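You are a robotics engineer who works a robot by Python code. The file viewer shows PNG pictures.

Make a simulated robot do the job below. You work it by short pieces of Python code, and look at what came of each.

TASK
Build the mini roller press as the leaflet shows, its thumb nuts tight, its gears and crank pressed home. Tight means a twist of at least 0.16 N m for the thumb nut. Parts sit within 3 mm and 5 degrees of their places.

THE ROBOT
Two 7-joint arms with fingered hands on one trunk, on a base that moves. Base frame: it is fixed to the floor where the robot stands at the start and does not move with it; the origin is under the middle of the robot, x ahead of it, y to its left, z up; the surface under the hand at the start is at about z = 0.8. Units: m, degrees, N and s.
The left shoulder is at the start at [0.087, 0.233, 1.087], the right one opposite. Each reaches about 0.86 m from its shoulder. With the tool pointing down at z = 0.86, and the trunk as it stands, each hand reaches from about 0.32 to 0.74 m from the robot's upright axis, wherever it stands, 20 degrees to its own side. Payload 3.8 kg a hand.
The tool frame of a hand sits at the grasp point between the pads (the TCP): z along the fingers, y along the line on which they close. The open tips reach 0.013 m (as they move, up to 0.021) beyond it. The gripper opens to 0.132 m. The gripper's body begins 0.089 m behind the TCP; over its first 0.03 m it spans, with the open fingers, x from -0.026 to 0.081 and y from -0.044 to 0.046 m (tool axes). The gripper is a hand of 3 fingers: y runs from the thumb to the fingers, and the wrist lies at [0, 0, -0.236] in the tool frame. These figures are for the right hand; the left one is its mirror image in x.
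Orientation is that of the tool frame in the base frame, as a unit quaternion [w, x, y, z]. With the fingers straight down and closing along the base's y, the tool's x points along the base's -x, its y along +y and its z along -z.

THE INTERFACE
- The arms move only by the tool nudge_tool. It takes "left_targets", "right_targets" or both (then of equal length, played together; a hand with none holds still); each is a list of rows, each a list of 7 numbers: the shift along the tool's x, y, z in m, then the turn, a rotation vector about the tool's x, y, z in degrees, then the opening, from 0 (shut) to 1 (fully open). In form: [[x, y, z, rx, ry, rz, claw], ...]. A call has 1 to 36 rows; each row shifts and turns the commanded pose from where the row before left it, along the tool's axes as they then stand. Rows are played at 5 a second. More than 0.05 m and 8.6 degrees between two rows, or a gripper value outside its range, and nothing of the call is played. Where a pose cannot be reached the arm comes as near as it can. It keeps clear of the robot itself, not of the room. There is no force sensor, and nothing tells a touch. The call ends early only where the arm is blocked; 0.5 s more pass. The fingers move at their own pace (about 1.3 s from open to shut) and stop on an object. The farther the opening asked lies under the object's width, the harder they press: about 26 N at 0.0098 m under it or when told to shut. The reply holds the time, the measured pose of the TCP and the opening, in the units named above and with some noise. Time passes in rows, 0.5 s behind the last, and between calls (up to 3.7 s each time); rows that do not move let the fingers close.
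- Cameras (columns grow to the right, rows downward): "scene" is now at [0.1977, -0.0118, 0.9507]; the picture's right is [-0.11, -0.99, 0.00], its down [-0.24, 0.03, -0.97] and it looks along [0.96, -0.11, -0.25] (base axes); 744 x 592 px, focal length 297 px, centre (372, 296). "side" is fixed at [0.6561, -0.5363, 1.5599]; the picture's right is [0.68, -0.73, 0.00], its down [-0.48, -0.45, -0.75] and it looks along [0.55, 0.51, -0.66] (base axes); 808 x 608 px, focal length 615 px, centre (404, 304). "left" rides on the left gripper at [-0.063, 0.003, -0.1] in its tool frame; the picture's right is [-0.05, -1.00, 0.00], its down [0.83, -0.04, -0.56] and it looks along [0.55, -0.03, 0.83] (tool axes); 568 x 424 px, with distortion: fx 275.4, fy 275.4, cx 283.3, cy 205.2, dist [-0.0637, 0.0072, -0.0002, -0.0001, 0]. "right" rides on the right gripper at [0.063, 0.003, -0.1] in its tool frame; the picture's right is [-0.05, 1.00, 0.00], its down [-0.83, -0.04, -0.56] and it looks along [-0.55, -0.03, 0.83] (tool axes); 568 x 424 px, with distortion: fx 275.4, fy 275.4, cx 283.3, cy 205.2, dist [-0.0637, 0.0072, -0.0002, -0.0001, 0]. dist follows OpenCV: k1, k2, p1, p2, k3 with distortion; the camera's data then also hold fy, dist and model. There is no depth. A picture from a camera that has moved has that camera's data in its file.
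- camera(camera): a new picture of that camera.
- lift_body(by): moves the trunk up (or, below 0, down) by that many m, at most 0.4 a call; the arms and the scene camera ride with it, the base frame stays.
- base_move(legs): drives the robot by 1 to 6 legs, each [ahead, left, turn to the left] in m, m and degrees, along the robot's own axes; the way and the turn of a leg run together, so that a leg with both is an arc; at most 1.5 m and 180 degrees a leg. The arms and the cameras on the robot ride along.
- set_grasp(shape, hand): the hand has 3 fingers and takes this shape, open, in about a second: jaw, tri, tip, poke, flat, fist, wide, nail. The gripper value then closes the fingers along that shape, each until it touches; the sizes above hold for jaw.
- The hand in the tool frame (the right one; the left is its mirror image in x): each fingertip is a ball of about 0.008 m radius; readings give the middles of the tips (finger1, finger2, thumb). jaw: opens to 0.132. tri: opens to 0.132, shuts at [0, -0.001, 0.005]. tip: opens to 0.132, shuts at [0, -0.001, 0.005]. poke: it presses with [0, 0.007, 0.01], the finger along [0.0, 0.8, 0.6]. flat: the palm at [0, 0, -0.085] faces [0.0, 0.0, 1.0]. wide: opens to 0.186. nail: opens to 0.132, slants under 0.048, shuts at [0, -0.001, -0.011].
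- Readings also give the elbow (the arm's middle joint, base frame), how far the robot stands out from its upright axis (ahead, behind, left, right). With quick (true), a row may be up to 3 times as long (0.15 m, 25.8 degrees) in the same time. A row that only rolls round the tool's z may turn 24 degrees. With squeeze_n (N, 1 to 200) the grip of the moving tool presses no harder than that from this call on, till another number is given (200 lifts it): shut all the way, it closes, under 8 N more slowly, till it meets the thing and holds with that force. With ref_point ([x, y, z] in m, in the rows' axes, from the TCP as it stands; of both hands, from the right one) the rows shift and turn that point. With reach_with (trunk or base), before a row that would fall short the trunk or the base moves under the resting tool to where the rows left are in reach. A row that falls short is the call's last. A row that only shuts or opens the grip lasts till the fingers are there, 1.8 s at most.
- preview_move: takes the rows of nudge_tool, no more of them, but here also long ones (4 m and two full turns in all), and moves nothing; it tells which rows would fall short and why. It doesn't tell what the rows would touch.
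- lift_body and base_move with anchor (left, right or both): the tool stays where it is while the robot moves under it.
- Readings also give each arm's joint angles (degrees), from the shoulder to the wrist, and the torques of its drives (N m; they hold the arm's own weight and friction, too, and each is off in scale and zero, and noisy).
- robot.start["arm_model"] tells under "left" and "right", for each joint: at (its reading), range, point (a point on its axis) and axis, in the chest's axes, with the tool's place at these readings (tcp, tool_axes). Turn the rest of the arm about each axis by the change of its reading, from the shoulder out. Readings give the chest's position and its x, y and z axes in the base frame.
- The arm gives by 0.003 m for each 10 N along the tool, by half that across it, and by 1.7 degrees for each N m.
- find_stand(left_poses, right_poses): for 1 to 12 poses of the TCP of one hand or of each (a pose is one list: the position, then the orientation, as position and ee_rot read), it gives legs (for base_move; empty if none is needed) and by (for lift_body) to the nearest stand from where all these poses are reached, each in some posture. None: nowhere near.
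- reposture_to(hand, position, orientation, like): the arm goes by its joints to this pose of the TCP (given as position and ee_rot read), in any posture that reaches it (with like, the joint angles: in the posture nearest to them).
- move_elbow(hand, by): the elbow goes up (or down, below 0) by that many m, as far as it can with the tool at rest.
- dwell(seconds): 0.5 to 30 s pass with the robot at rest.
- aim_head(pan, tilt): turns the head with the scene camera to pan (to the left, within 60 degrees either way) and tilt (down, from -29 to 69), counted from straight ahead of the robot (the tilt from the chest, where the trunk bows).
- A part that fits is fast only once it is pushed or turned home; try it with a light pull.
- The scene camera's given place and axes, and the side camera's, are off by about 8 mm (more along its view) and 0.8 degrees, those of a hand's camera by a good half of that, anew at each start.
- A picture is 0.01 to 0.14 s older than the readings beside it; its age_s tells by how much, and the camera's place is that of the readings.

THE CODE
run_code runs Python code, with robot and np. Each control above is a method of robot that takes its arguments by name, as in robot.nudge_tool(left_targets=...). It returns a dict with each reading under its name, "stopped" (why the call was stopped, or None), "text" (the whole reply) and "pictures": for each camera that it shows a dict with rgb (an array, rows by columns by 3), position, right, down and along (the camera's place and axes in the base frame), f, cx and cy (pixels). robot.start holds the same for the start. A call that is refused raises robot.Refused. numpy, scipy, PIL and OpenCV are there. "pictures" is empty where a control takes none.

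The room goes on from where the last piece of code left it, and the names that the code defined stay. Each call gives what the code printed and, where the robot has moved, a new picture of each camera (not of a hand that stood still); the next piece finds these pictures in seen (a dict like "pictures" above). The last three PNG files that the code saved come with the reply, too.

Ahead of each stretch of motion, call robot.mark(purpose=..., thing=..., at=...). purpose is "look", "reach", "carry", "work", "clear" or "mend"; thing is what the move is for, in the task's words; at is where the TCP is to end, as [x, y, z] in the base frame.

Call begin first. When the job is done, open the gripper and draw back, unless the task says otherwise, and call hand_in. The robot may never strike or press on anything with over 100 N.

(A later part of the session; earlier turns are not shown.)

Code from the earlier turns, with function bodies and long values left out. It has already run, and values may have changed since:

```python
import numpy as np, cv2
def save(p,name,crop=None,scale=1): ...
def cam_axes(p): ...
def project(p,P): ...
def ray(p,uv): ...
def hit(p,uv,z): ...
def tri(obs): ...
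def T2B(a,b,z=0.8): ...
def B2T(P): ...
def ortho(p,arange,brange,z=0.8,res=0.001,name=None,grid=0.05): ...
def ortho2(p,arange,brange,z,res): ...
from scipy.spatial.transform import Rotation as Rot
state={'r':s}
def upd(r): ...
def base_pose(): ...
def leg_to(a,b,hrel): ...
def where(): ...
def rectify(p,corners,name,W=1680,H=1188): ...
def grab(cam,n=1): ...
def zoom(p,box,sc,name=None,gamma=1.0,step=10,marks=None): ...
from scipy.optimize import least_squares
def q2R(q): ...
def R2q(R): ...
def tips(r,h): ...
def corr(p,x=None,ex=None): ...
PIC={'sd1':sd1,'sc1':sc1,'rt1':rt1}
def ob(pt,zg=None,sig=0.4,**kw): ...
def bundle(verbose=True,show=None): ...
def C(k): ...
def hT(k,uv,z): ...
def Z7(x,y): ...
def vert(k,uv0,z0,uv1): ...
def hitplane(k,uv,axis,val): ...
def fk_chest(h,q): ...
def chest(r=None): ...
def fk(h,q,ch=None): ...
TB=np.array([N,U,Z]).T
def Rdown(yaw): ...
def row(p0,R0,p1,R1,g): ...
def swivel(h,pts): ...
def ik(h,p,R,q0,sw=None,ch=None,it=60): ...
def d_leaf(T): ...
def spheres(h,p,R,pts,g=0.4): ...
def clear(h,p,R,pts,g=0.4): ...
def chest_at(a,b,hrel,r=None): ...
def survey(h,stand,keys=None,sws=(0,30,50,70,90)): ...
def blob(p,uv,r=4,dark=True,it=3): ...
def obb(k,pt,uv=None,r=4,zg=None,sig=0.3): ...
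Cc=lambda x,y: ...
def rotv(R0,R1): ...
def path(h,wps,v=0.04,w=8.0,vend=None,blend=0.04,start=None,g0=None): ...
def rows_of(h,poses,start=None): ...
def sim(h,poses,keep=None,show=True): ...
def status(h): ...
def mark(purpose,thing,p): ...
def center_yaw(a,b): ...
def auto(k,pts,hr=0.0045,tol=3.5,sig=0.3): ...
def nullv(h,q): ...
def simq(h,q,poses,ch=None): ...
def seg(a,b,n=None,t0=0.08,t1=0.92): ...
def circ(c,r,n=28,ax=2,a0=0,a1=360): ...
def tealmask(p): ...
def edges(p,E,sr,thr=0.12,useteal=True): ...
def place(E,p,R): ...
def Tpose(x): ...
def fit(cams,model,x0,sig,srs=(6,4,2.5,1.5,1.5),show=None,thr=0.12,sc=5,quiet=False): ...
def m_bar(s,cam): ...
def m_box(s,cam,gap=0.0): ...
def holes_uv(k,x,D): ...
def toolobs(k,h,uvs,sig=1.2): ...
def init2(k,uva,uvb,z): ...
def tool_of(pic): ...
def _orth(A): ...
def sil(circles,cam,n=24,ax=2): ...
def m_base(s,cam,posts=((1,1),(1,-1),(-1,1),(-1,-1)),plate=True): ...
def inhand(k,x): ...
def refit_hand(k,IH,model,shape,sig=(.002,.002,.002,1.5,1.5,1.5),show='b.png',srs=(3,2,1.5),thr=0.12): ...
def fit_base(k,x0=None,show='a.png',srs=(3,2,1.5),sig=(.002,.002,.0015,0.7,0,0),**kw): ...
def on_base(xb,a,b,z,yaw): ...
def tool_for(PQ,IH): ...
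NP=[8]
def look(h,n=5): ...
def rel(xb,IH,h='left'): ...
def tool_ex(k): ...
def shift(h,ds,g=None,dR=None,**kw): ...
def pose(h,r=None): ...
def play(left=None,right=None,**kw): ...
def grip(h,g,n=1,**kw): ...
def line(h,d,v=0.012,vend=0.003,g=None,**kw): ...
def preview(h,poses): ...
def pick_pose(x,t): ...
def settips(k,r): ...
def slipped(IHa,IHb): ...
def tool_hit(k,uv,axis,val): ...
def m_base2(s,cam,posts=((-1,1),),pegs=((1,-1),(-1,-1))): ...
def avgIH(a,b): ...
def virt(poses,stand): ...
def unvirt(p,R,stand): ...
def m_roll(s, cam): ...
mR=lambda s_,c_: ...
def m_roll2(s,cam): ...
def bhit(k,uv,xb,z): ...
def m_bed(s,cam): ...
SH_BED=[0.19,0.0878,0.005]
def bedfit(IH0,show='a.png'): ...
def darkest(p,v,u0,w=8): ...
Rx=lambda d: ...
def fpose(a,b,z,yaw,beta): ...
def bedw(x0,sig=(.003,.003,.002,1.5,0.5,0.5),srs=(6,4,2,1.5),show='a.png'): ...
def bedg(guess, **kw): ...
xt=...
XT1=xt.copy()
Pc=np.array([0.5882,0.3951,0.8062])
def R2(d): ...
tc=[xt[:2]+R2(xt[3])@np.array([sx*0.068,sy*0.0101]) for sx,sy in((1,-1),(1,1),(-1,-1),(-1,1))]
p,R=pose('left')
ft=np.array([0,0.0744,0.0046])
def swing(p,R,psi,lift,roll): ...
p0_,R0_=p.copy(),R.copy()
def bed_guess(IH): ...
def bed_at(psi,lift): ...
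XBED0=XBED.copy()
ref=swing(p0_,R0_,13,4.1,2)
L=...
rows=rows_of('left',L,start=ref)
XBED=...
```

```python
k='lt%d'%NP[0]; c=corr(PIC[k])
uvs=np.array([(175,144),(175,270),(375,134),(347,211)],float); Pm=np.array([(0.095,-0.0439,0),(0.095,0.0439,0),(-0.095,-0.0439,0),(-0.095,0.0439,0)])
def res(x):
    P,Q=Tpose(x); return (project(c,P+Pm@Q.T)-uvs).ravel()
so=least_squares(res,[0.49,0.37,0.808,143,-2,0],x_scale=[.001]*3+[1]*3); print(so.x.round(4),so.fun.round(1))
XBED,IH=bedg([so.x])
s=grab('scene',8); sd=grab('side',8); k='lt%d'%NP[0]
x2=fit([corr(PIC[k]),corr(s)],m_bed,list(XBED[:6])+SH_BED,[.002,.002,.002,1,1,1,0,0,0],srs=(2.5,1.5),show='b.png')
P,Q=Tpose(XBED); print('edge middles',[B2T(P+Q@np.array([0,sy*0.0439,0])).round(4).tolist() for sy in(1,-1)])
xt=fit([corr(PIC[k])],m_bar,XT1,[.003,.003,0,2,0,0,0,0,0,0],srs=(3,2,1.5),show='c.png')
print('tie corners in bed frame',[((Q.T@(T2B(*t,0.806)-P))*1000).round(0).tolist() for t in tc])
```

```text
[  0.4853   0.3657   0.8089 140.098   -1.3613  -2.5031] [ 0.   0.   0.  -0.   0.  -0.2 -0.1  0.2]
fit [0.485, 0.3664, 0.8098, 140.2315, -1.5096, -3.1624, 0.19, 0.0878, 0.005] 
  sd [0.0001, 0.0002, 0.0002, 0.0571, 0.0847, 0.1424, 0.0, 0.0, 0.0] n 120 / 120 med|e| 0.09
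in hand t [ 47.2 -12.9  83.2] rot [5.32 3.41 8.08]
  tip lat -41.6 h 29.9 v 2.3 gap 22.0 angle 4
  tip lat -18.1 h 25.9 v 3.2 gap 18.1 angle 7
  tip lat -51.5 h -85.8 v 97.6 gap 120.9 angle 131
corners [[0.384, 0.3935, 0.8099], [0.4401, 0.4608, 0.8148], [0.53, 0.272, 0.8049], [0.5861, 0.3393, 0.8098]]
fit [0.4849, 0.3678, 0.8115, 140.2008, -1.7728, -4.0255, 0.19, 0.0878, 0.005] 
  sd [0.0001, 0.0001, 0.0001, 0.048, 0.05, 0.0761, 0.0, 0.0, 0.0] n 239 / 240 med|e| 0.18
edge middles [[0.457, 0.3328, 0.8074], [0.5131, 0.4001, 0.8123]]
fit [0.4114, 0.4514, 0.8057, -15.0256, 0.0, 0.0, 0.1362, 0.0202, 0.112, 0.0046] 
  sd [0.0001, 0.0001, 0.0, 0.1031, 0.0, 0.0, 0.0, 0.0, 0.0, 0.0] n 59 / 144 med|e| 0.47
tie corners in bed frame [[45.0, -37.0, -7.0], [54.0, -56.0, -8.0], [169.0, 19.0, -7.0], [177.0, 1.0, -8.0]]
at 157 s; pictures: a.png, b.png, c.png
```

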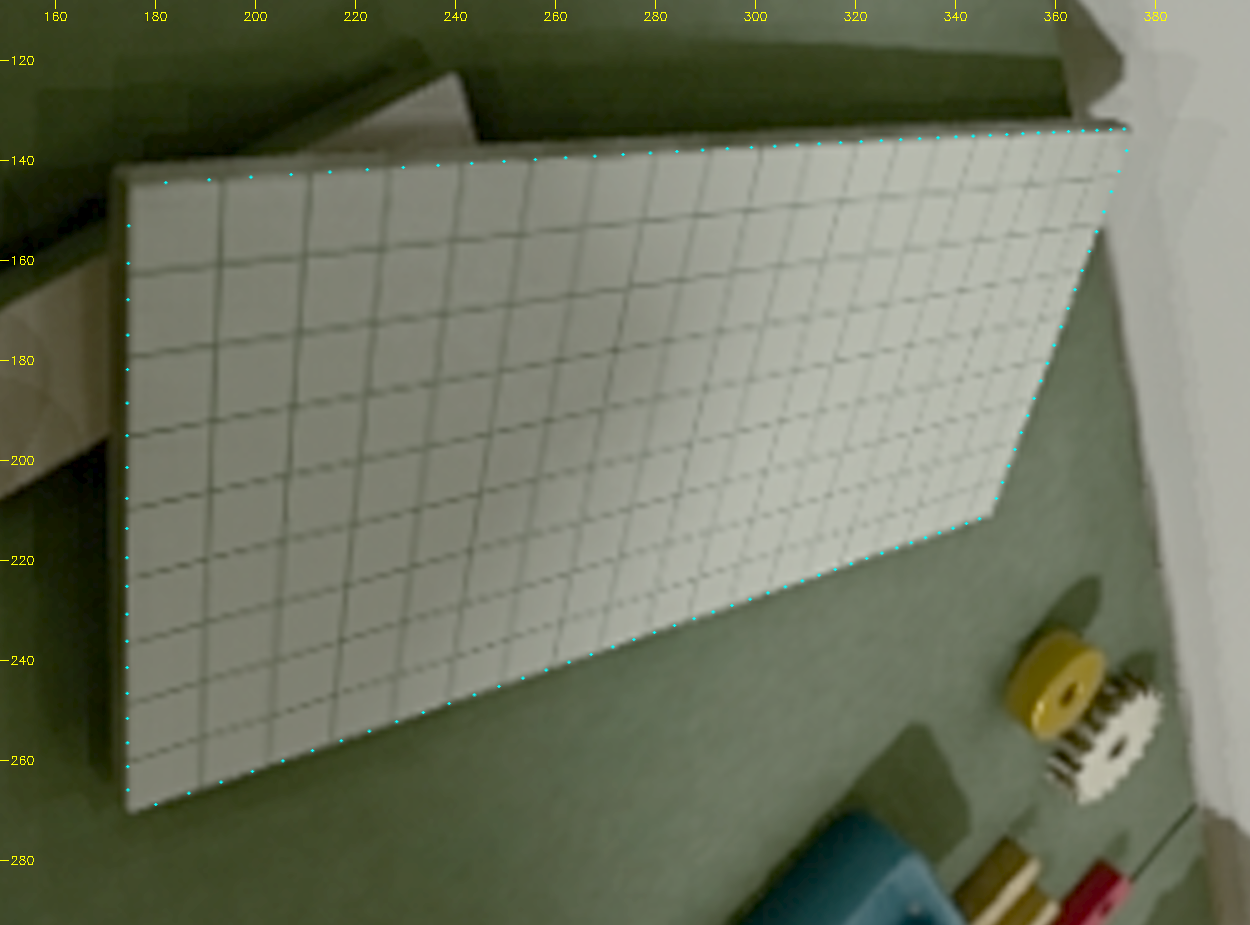

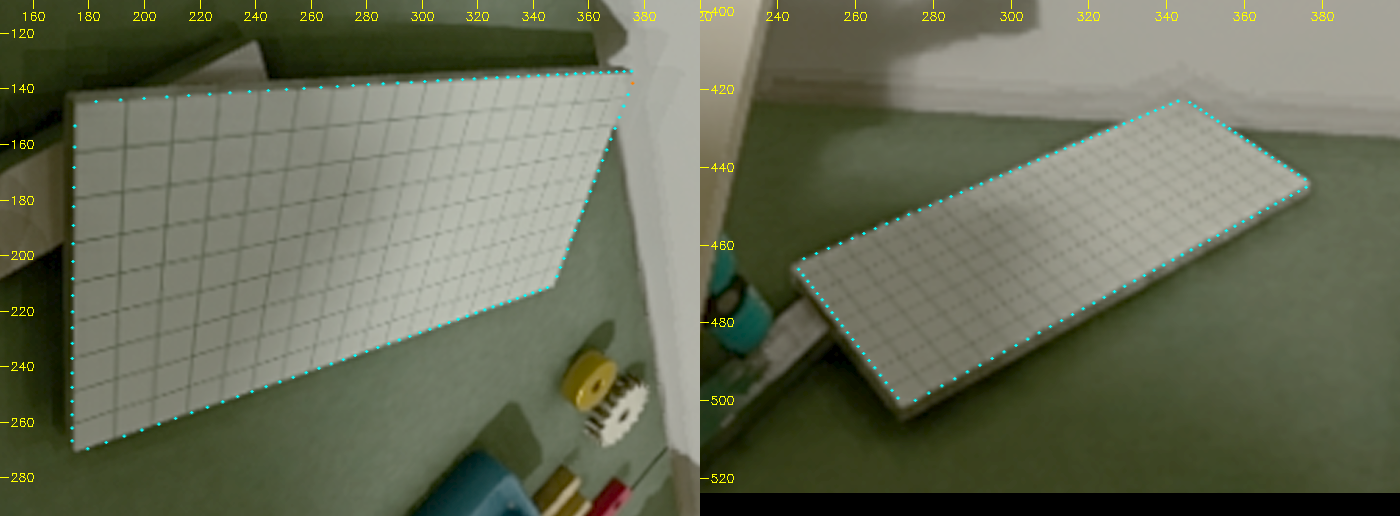

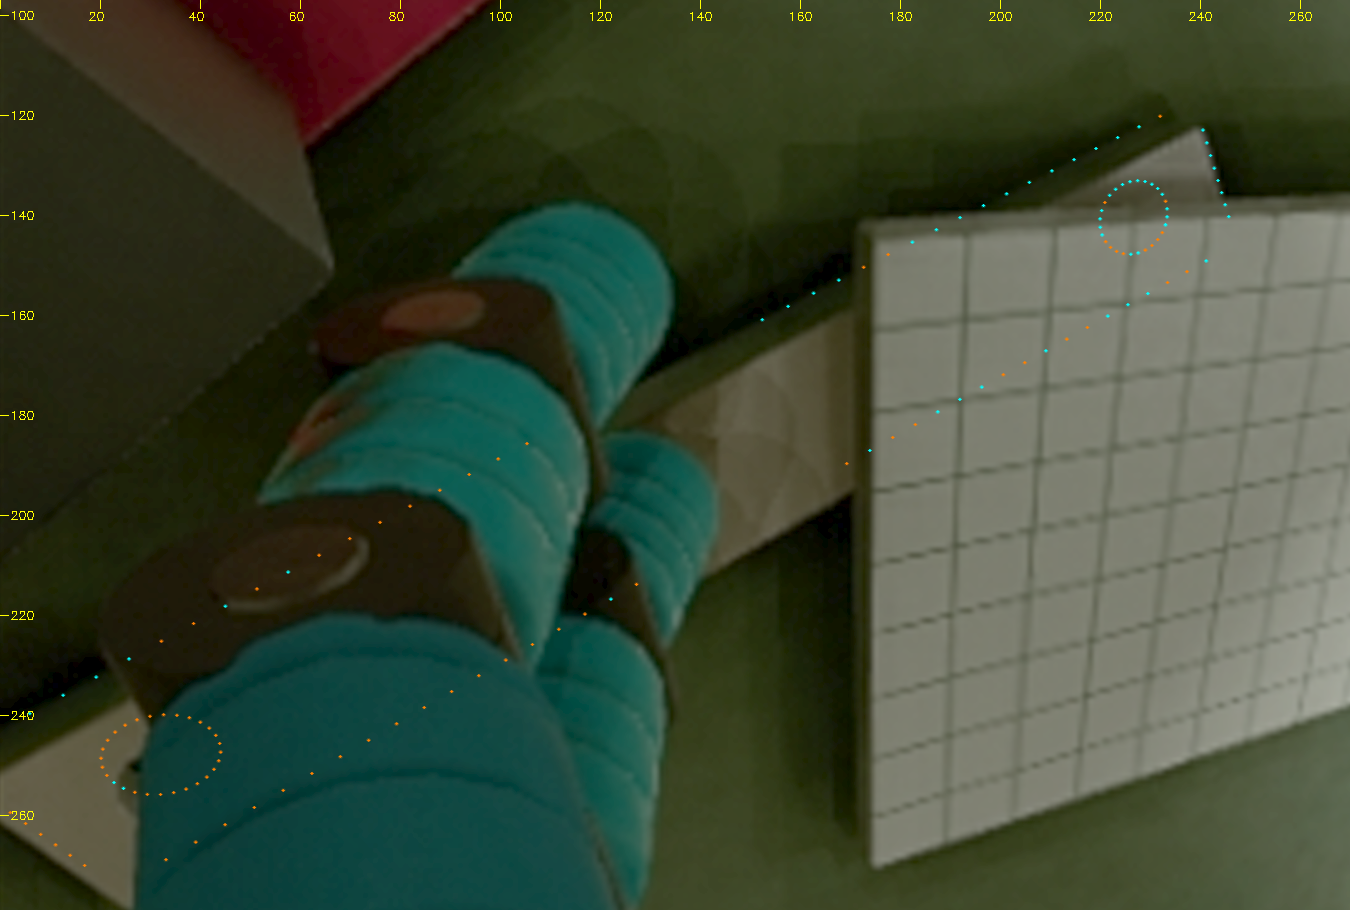

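```python
p,R=pose('left')
Rg=Rdown(140.2); pg=T2B(0.485,0.3664,0.8165)-Rg@np.array([0,-0.0006,0])
Rm=R@Rot.from_rotvec(0.25*rotv(R,Rg)).as_matrix()
L=path('left',[(T2B(0.468,0.415,0.878),Rm,0.9),(pg+[0,0,0.028],Rg,0.099/0.132),(pg,Rg,0.099/0.132)],v=0.02,w=8.2,vend=0.003,blend=0.012)
print(len(L)); q,w_=sim('left',L)
for p_,R_,g_ in L: 
    y=0.008+0.066*g_; print([B2T(p_+R_@np.array(t)).round(3).tolist() for t in((-0.012,y,0.005),(0.012,y,0.005),(0,-y,0.004))])
```

```text
15
sim left 15 rows; q [  93.   48. -110.   61.  -66.   60.   93.] sw 35 maxdq 8 {'leaf': (0.068, 'fore', 0), 'back': (0.042, 'fing', 6), 'far': (0.102, 'elbow', 0)}
[[0.415, 0.47, 0.821], [0.404, 0.449, 0.822], [0.513, 0.406, 0.91]]
[[0.414, 0.457, 0.828], [0.405, 0.435, 0.829], [0.519, 0.406, 0.909]]
[[0.414, 0.442, 0.836], [0.408, 0.419, 0.837], [0.525, 0.406, 0.908]]
[[0.414, 0.428, 0.839], [0.411, 0.404, 0.842], [0.53, 0.407, 0.903]]
[[0.413, 0.415, 0.839], [0.413, 0.391, 0.842], [0.533, 0.408, 0.895]]
[[0.414, 0.402, 0.84], [0.417, 0.378, 0.843], [0.534, 0.41, 0.887]]
[[0.415, 0.389, 0.84], [0.421, 0.366, 0.843], [0.534, 0.412, 0.878]]
[[0.418, 0.376, 0.84], [0.427, 0.354, 0.843], [0.533, 0.413, 0.87]]
[[0.422, 0.364, 0.84], [0.433, 0.343, 0.842], [0.532, 0.413, 0.862]]
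[[0.427, 0.352, 0.84], [0.441, 0.332, 0.842], [0.529, 0.413, 0.855]]
[[0.432, 0.34, 0.84], [0.449, 0.323, 0.841], [0.526, 0.412, 0.847]]
[[0.438, 0.331, 0.837], [0.456, 0.315, 0.837], [0.521, 0.411, 0.839]]
[[0.439, 0.329, 0.826], [0.457, 0.314, 0.826], [0.521, 0.41, 0.827]]
[[0.439, 0.329, 0.817], [0.457, 0.314, 0.817], [0.521, 0.41, 0.818]]
[[0.439, 0.329, 0.812], [0.457, 0.314, 0.812], [0.521, 0.41, 0.812]]
at 157 s; pictures: none, as the robot has not moved
```

```python
mark('reach','bed',pg)
r=play(left=L,squeeze_n=10)
def bedh(guess,show='a.png'):
    k=look('left',5); c=corr(PIC[k]); best=None
    for g_ in guess:
        x=fit([c],m_bed,list(g_[:6])+SH_BED,[.003,.003,.002,1.5,1.5,1.5,0,0,0],srs=(5,3,2,1.5),quiet=True)
        P,Q=Tpose(x); E=place(m_bed(x[6:],None),P,Q); m=edges(c,E,1.5,thr=0.3); sc_=(np.abs(((project(c,E[:,:3])-m[0])*m[1]).sum(1))[m[2]]<0.4).sum()
        if best is None or sc_>best[0]: best=(sc_,x)
    x=fit([c],m_bed,list(best[1][:6])+SH_BED,[.003,.003,.002,1.5,1.5,1.5,0,0,0],srs=(1.5,),show=show); IH=inhand(k,x); p,R=pose('left')
    for t,rr in zip(np.array(state['r']['left_fingertips']),(8,8,9)):
        q=IH[1].T@(t-IH[0])*1000; h=abs(q[1])-43.9; print('  tip x %.1f h %.1f v %.1f angle %.0f z %.4f'%(q[0],h,q[2],np.degrees(np.arctan2(q[2],h)),(p+R@t)[2]))
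    return x,IH
XBED,IH=bedh([XBED[:6]+[d,db,0,0,0,0] for d in(-0.0015,0.0015) for db in(-0.0015,0.0015)])
```

```text
["left joints allow a turn about the tool's z of: [260.0, -80.0]"]
left t=160.2 TCP [0.4848 0.3666 0.8176] yaw 139.9 tilt 0.3 w 0.0986 q [92.5, 48.7, -107.5, 61.7, -68.6, 60.4, 93.2] sw 33 {'leaf': (0.067, 'upper'), 'back': (0.051, 'fing'), 'far': (0.254, 'upper')}
   tips [[-0.0119, 0.0574, 0.0053], [0.012, 0.0576, 0.0049], [0.0, -0.0592, 0.0045]] tq [15.62, 4.92, 4.67, -2.45, -0.07, -0.12, 0.05]
   err mm [0.1 0.6 1.1] deg [0.11 0.23 0.31]
fit [0.4859, 0.367, 0.8098, 140.2768, -1.398, -2.8068, 0.19, 0.0878, 0.005] 
  sd [0.0002, 0.0002, 0.0001, 0.0298, 0.0748, 0.1951, 0.0, 0.0, 0.0] n 91 / 120 med|e| 0.08
in hand t [-1.2 -0.6  7.3] rot [ 2.68 -1.81 -0.32]
  tip x 11.1 h 13.9 v 4.4 angle 18 z 0.8116
  tip x -12.8 h 14.2 v 5.5 angle 21 z 0.8122
  tip x -1.5 h 14.8 v 0.1 angle 0 z 0.8128
at 160 s; pictures: scene, left, side, a.png
```

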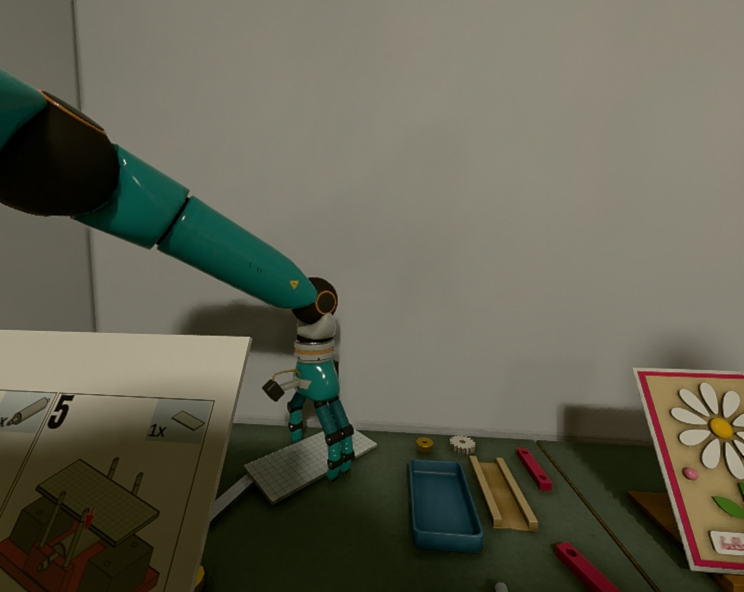

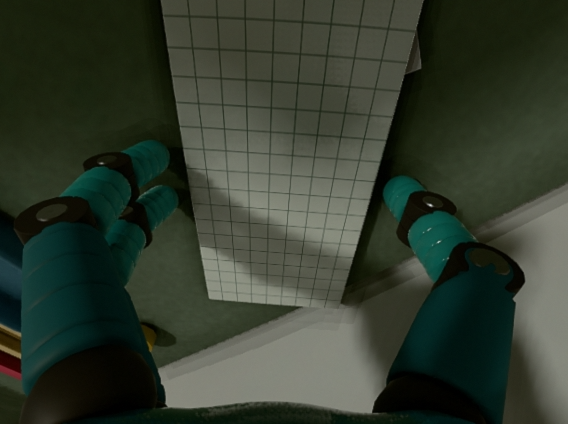

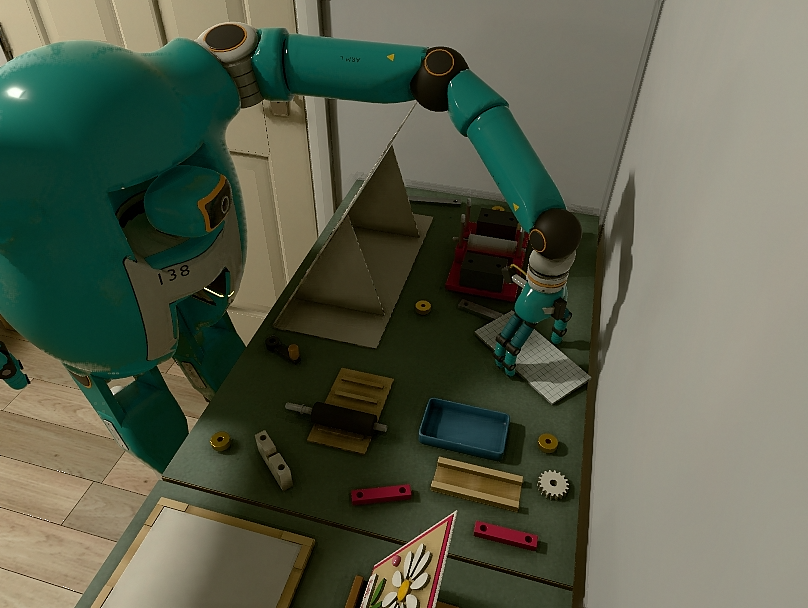

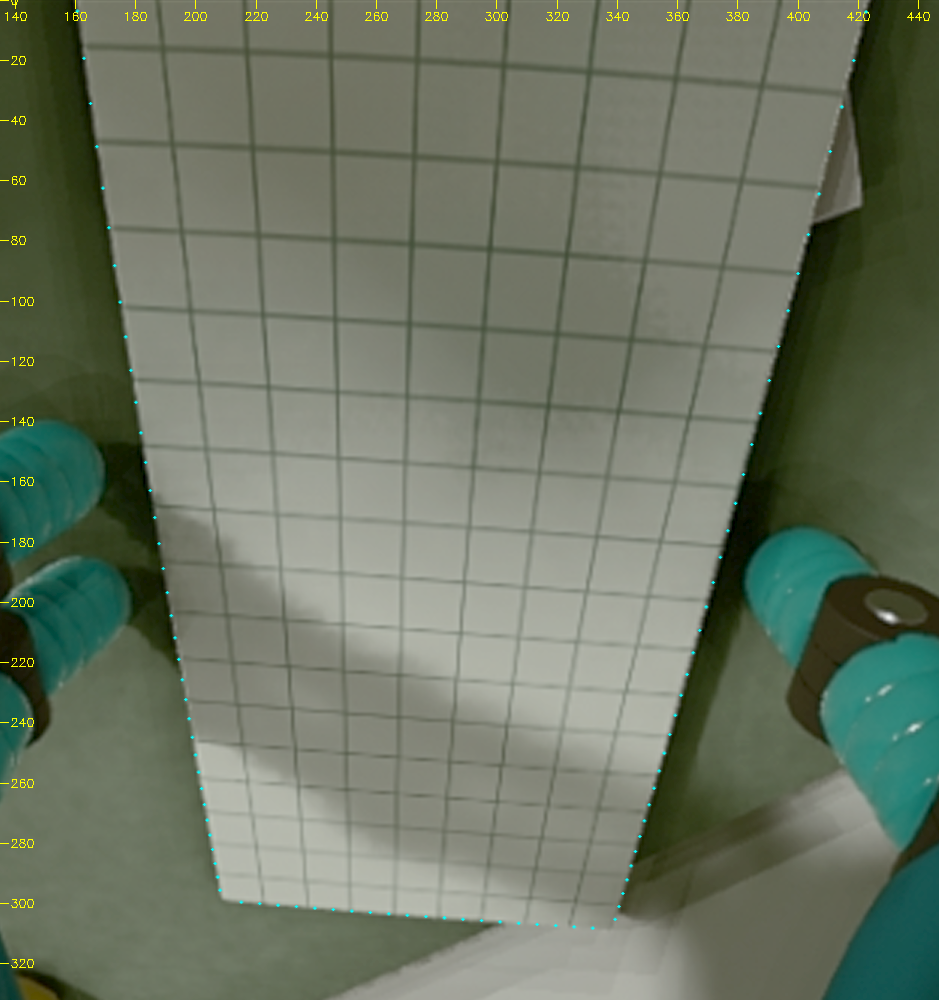

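```python
p,R=pose('left'); P=lambda x,z:p+R@np.array([x,0,z])
L=[(P(-0.0008,0.0018),R,0.094/0.132),(P(-0.0012,0.003),R,0.090/0.132),(P(-0.0012,0.0033),R,0.090/0.132)]+[(P(-0.0012,0.0033),R,0)]*4
r=play(left=L,squeeze_n=9)
XBED,IH=bedh([XBED[:6]+[d,db,0,0,0,0] for d in(-0.0015,0.0015) for db in(-0.0015,0.0015)])
```

```text
["left joints allow a turn about the tool's z of: [260.0, -80.0]"]
left t=161.9 TCP [0.4825 0.3665 0.8141] yaw 139.9 tilt 0.5 w 0.0851 q [92.1, 48.6, -107.4, 61.7, -68.6, 60.1, 93.1] sw 33 {'leaf': (0.065, 'upper'), 'back': (0.057, 'fing'), 'far': (0.254, 'upper')}
   tips [[-0.0119, 0.0523, 0.0049], [0.0119, 0.0514, 0.0051], [-0.0004, -0.0488, 0.0041]] tq [15.18, 5.73, 3.77, -2.95, -0.38, 0.08, 0.02]
   err mm [-3.1 -0.1  0.3] deg [-0.23  0.1   0.02]
fit [0.4847, 0.3662, 0.8104, 140.4513, -1.4625, -2.8293, 0.19, 0.0878, 0.005] 
  sd [0.0002, 0.0002, 0.0001, 0.0298, 0.0727, 0.1987, 0.0, 0.0, 0.0] n 78 / 120 med|e| 0.06
in hand t [0.  1.  4.1] rot [ 2.87 -1.93 -0.52]
  tip x 12.4 h 7.3 v 1.4 angle 11 z 0.8096
  tip x -11.4 h 6.6 v 2.0 angle 17 z 0.8095
  tip x -0.1 h 5.9 v -2.5 angle -23 z 0.8104
at 162 s; pictures: scene, left, side, a.png
```

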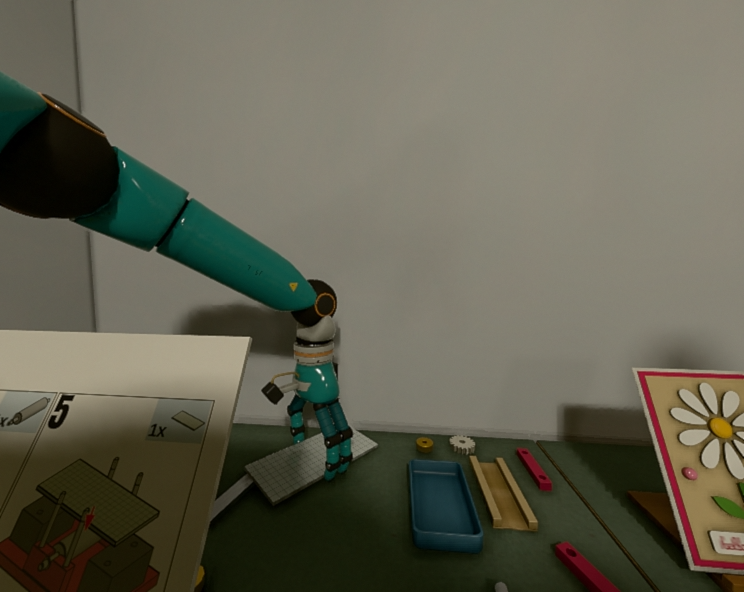

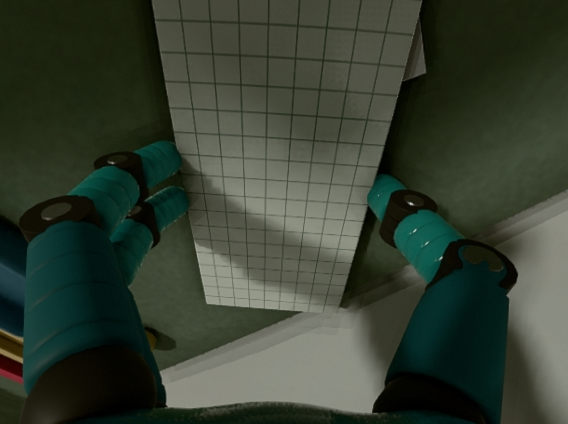

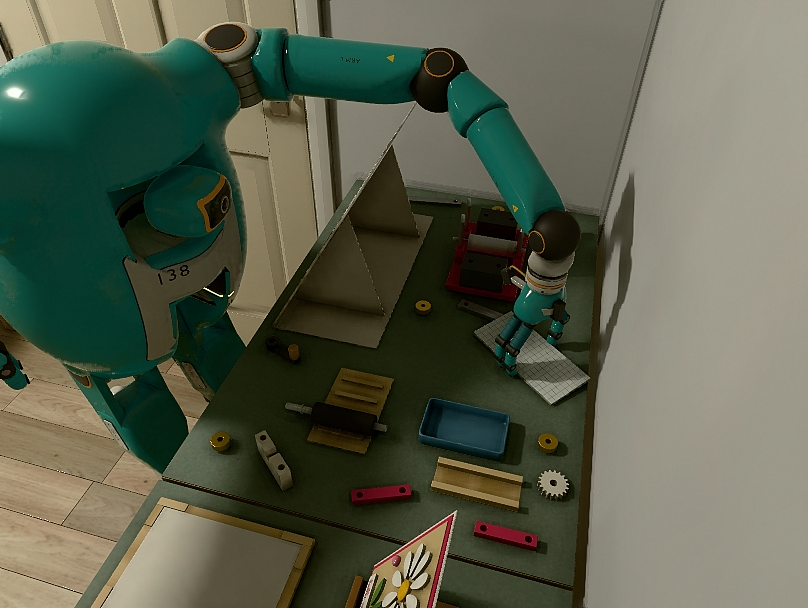

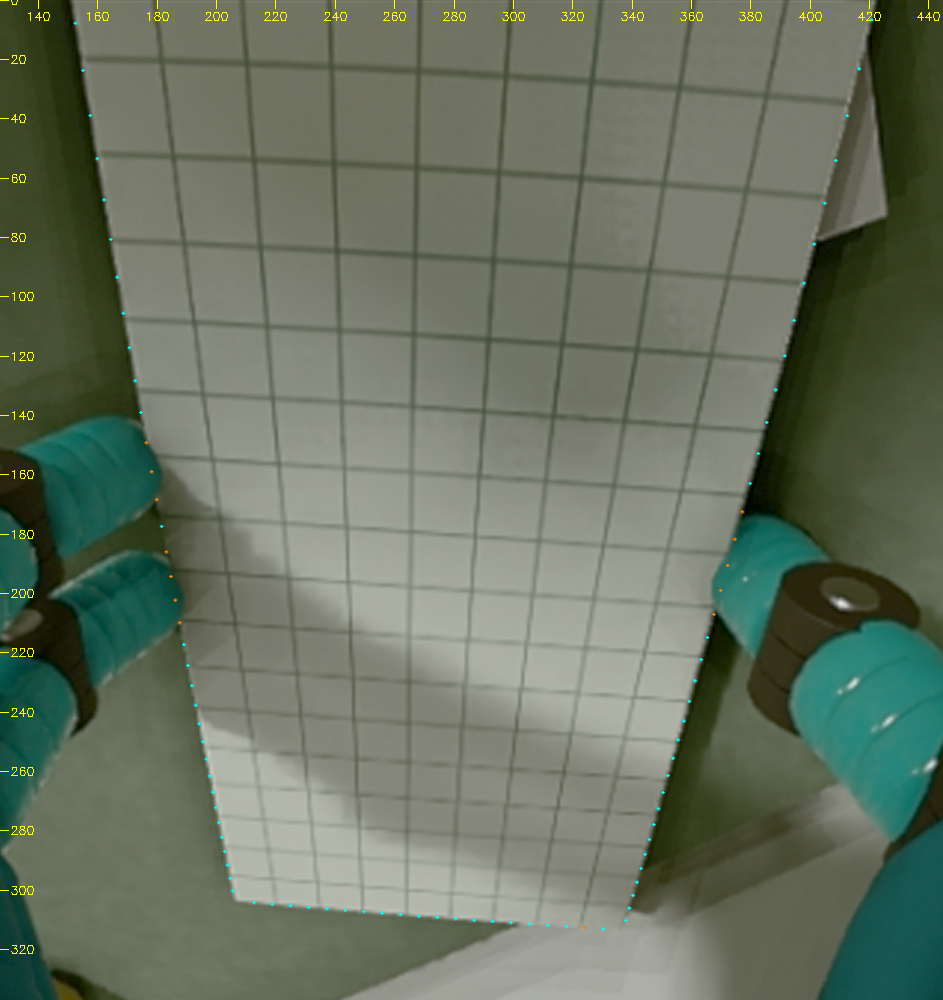

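```python
IH0=IH; p,R=pose('left')
mark('carry','bed',p+TB@np.array([-0.008,0.004,0.016]))
r=shift('left',[(-0.0003,0,0.0015),(-0.001,0.0005,0.004),(-0.003,0.0015,0.0055),(-0.0037,0.002,0.005)],g=0)
g0=bed_guess(IH0)
XBED,IH=bedh([g0,g0+[0,0,-0.002,0,0,0],XBED[:6]]); slipped(IH0,IH)
```

```text
["left joints allow a turn about the tool's z of: [270.0, -80.0]"]
left t=163.1 TCP [0.4745 0.3719 0.8299] yaw 139.9 tilt 0.4 w 0.0845 q [94.2, 51.5, -108.0, 67.0, -69.6, 60.1, 95.8] sw 33 {'leaf': (0.076, 'upper'), 'back': (0.065, 'fing'), 'far': (0.246, 'elbow')}
   tips [[-0.0128, 0.0501, 0.0053], [0.0119, 0.0514, 0.0051], [0.0, -0.0495, 0.0037]] tq [16.26, 4.97, 5.39, -3.07, 0.09, 0.02, -0.04]
   err mm [-2.8  0.9 -0.6] deg [ 0.18 -0.07 -0.  ]
fit [0.4774, 0.3715, 0.8251, 140.4443, -1.8514, -2.7772, 0.19, 0.0878, 0.005] 
  sd [0.0002, 0.0002, 0.0001, 0.0307, 0.075, 0.2228, 0.0, 0.0, 0.0] n 79 / 120 med|e| 0.09
in hand t [0.1 0.7 4.4] rot [ 2.63 -2.27 -0.52]
  tip x 13.3 h 5.4 v 0.9 angle 9 z 0.8240
  tip x -11.3 h 6.9 v 2.1 angle 17 z 0.8244
  tip x -0.4 h 6.3 v -1.6 angle -14 z 0.8260
slip mm 0.4 deg 0.4
at 163 s; pictures: scene, left, side, a.png
```

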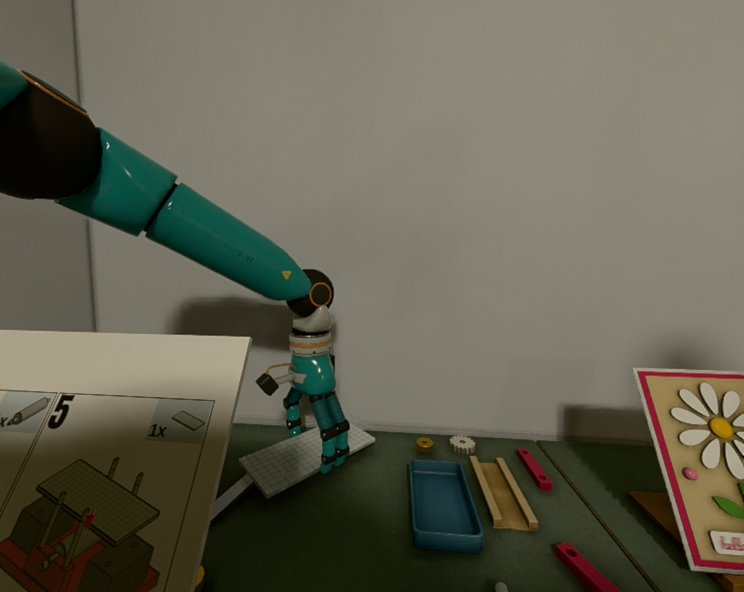

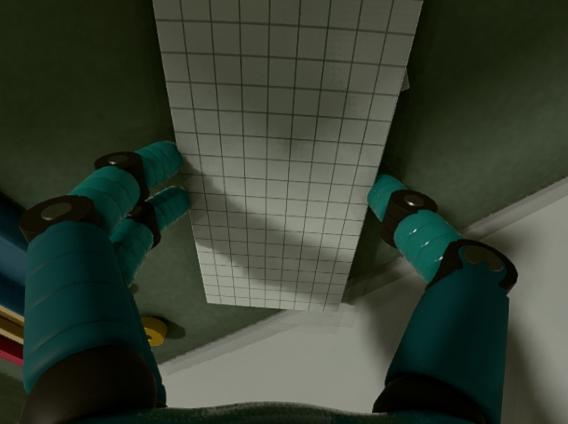

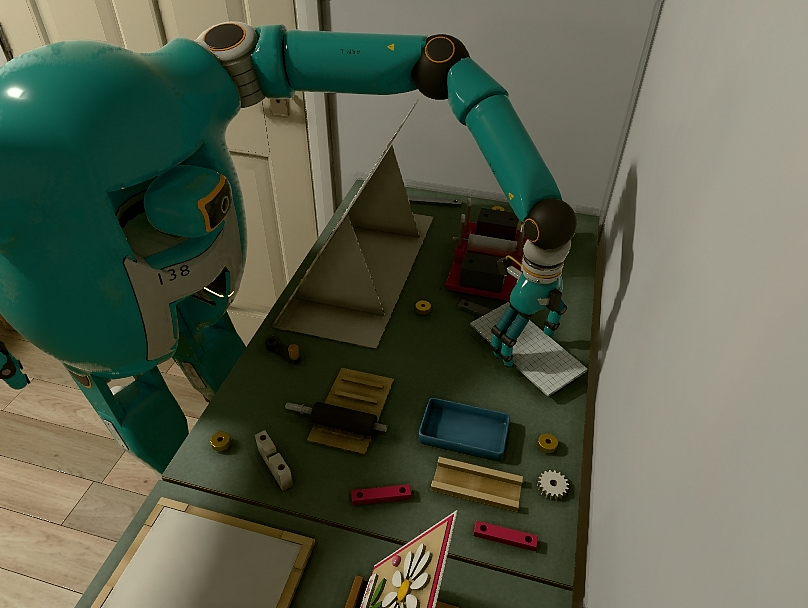

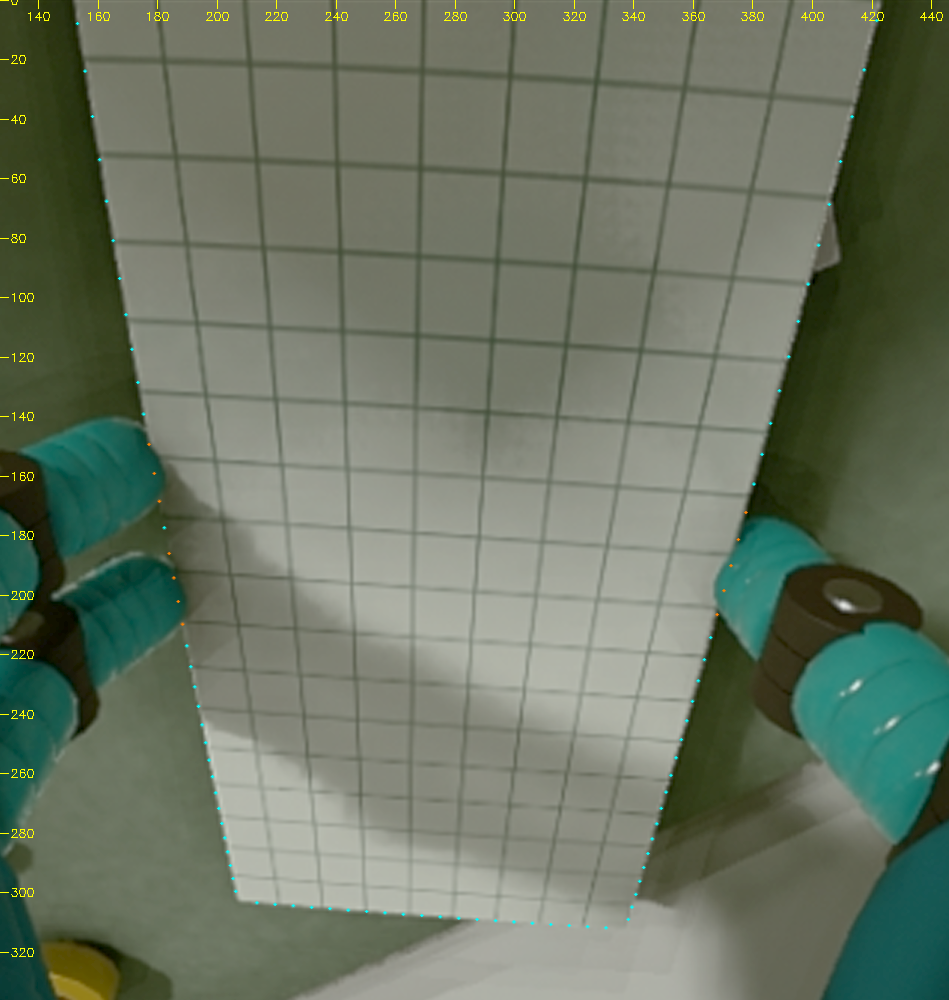

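```python
IH0=IH; p,R=pose('left')
Rt=Rdown(90.3)@Rot.from_rotvec(np.radians([1.3,-1.0,0])).as_matrix()
p1=T2B(0.41,0.385,0.856)
L=path('left',[(p1,Rt,0)],v=0.02,w=8.3,vend=0.008); print(len(L)); sim('left',[(a,b,0.65) for a,b,_ in L])
mark('carry','bed',p1)
r=play(left=L)
g0=bed_guess(IH0)
XBED,IH=bedh([g0,g0+[0,0,-0.002,0,0,0]]); slipped(IH0,IH)
```

```text
8
sim left 8 rows; q [  98.   63. -108.   91.  -80.   59.   62.] sw 31 maxdq 5 {'leaf': (0.078, 'upper', 0), 'back': (0.064, 'fing', 0), 'far': (0.195, 'elbow', 7)}
["left joints allow a turn about the tool's z of: [230.0, -110.0]"]
left t=165.3 TCP [0.407  0.3837 0.8548] yaw 90.4 tilt 1.7 w 0.0844 q [98.6, 62.0, -108.9, 91.3, -79.4, 59.4, 62.6] sw 31 {'leaf': (0.104, 'upper'), 'back': (0.112, 'fing'), 'far': (0.198, 'elbow')}
   tips [[-0.0128, 0.0501, 0.0053], [0.0119, 0.0514, 0.0051], [0.0, -0.0495, 0.0037]] tq [14.74, 4.09, 5.87, -2.46, -0.1, 0.07, 0.06]
   err mm [-3.  -1.3 -1.2] deg [-0.25 -0.4  -0.15]
fit [0.407, 0.3833, 0.852, 91.0163, -3.9501, -4.1442, 0.19, 0.0878, 0.005] 
  sd [0.0001, 0.0003, 0.0001, 0.0306, 0.0742, 0.1711, 0.0, 0.0, 0.0] n 78 / 120 med|e| 0.09
in hand t [0.7 0.8 4.7] rot [ 2.99 -2.59 -0.47]
  tip x 13.9 h 5.2 v 1.4 angle 15 z 0.8508
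  tip x -10.7 h 6.7 v 2.7 angle 22 z 0.8504
  tip x 0.3 h 6.4 v -1.6 angle -14 z 0.8541
slip mm 0.7 deg 0.5
at 165 s; pictures: scene, left, side, a.png
```

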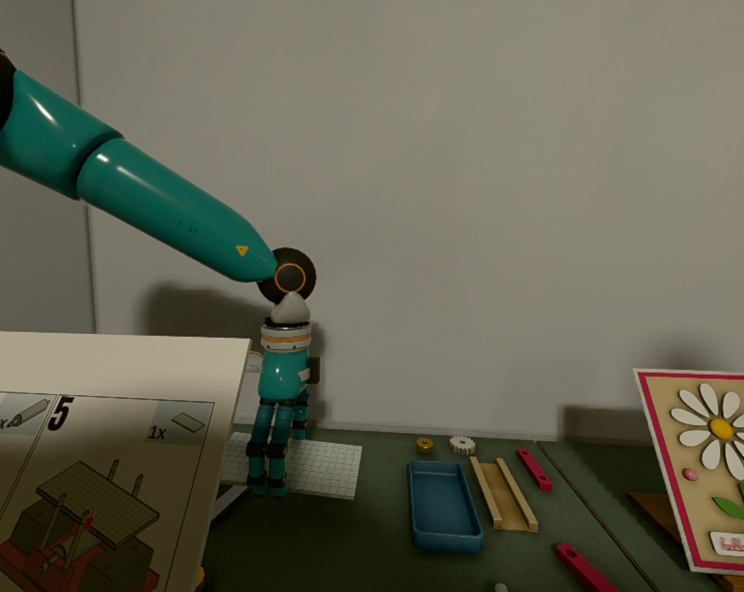

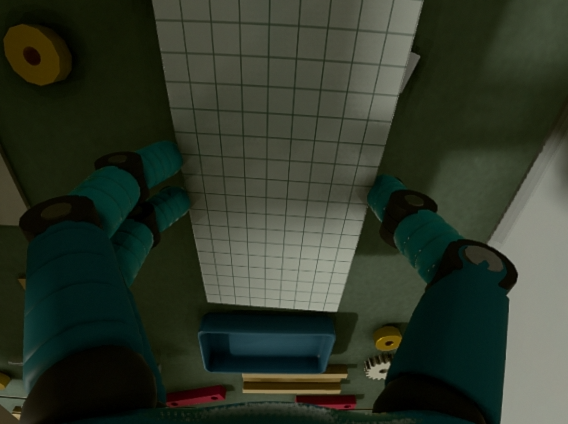

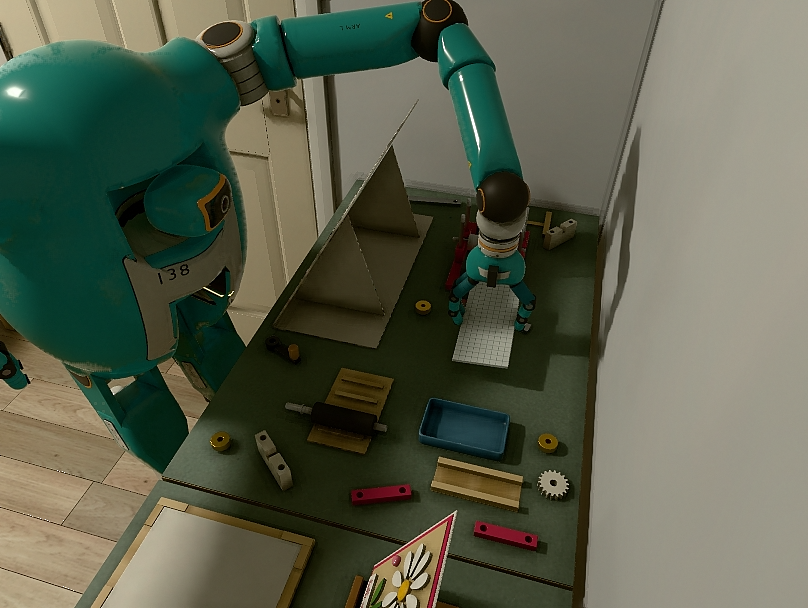

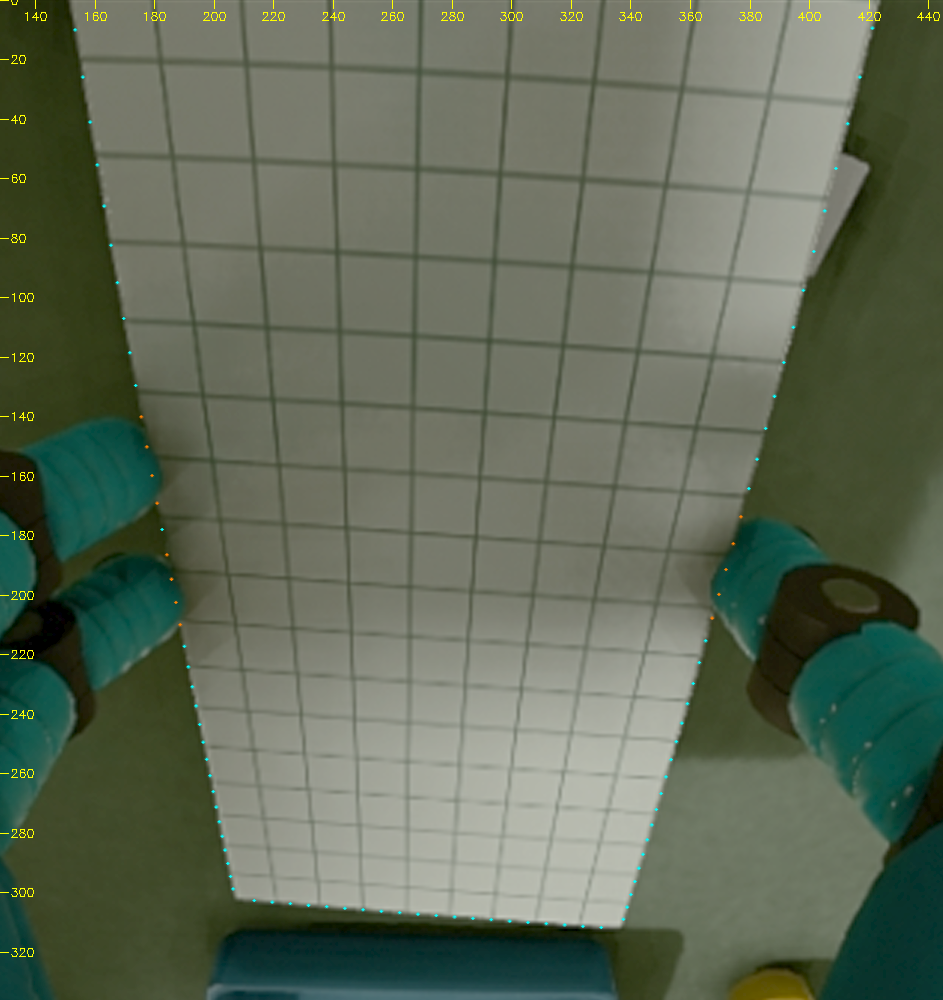

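```python
IHe=(IH[0]+[0,0,0.0003],Rx(0.35)@IH[1])
xt_=[0.407,0.3945,0.8112,90.3,-3.0,-1.2]
p1,R1=tool_for(Tpose(xt_),IHe)
print(B2T(p1),[B2T(p1+R1@t)[2].round(4) for t in np.array(state['r']['left_fingertips'])])
mark('mend','bed',p1)
L=path('left',[(p1,R1,0)],v=0.014,w=4,vend=0.003); print(len(L))
L+=[(p1,R1,0.094/0.132)]
r=play(left=L)
XBED,IH=bedh([np.array(xt_)+[d,0,0,0,0,0] for d in(-0.002,0,0.002)])
```

```text
[0.40802315 0.39516192 0.81618219] [np.float64(0.8129), np.float64(0.8129), np.float64(0.8106)]
5
["left joints allow a turn about the tool's z of: [230.0, -120.0]"]
left t=167.6 TCP [0.4066 0.3956 0.8154] yaw 90.1 tilt 1.8 w 0.0934 q [92.9, 60.2, -108.1, 85.7, -77.1, 57.3, 56.5] sw 32 {'leaf': (0.084, 'upper'), 'back': (0.108, 'fing'), 'far': (0.199, 'elbow')}
   tips [[-0.0118, 0.0547, 0.0044], [0.0118, 0.0551, 0.0055], [0.0007, -0.0555, 0.0036]] tq [14.16, 4.82, 5.74, -1.82, 0.03, -0.02, 0.0]
   err mm [-1.4  0.4 -0.8] deg [ 0.37 -0.02 -0.24]
fit [0.4095, 0.3958, 0.8105, 90.5502, -2.9429, -0.71, 0.19, 0.0878, 0.005] 
  sd [0.0001, 0.0002, 0.0001, 0.0307, 0.0755, 0.1766, 0.0, 0.0, 0.0] n 90 / 120 med|e| 0.07
in hand t [0.1 0.2 5. ] rot [ 2.61 -2.69 -0.51]
  tip x 12.5 h 10.4 v 2.5 angle 14 z 0.8131
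  tip x -11.1 h 11.1 v 2.6 angle 13 z 0.8119
  tip x -1.0 h 11.8 v -1.1 angle -5 z 0.8101
at 168 s; pictures: scene, left, side, a.png
```

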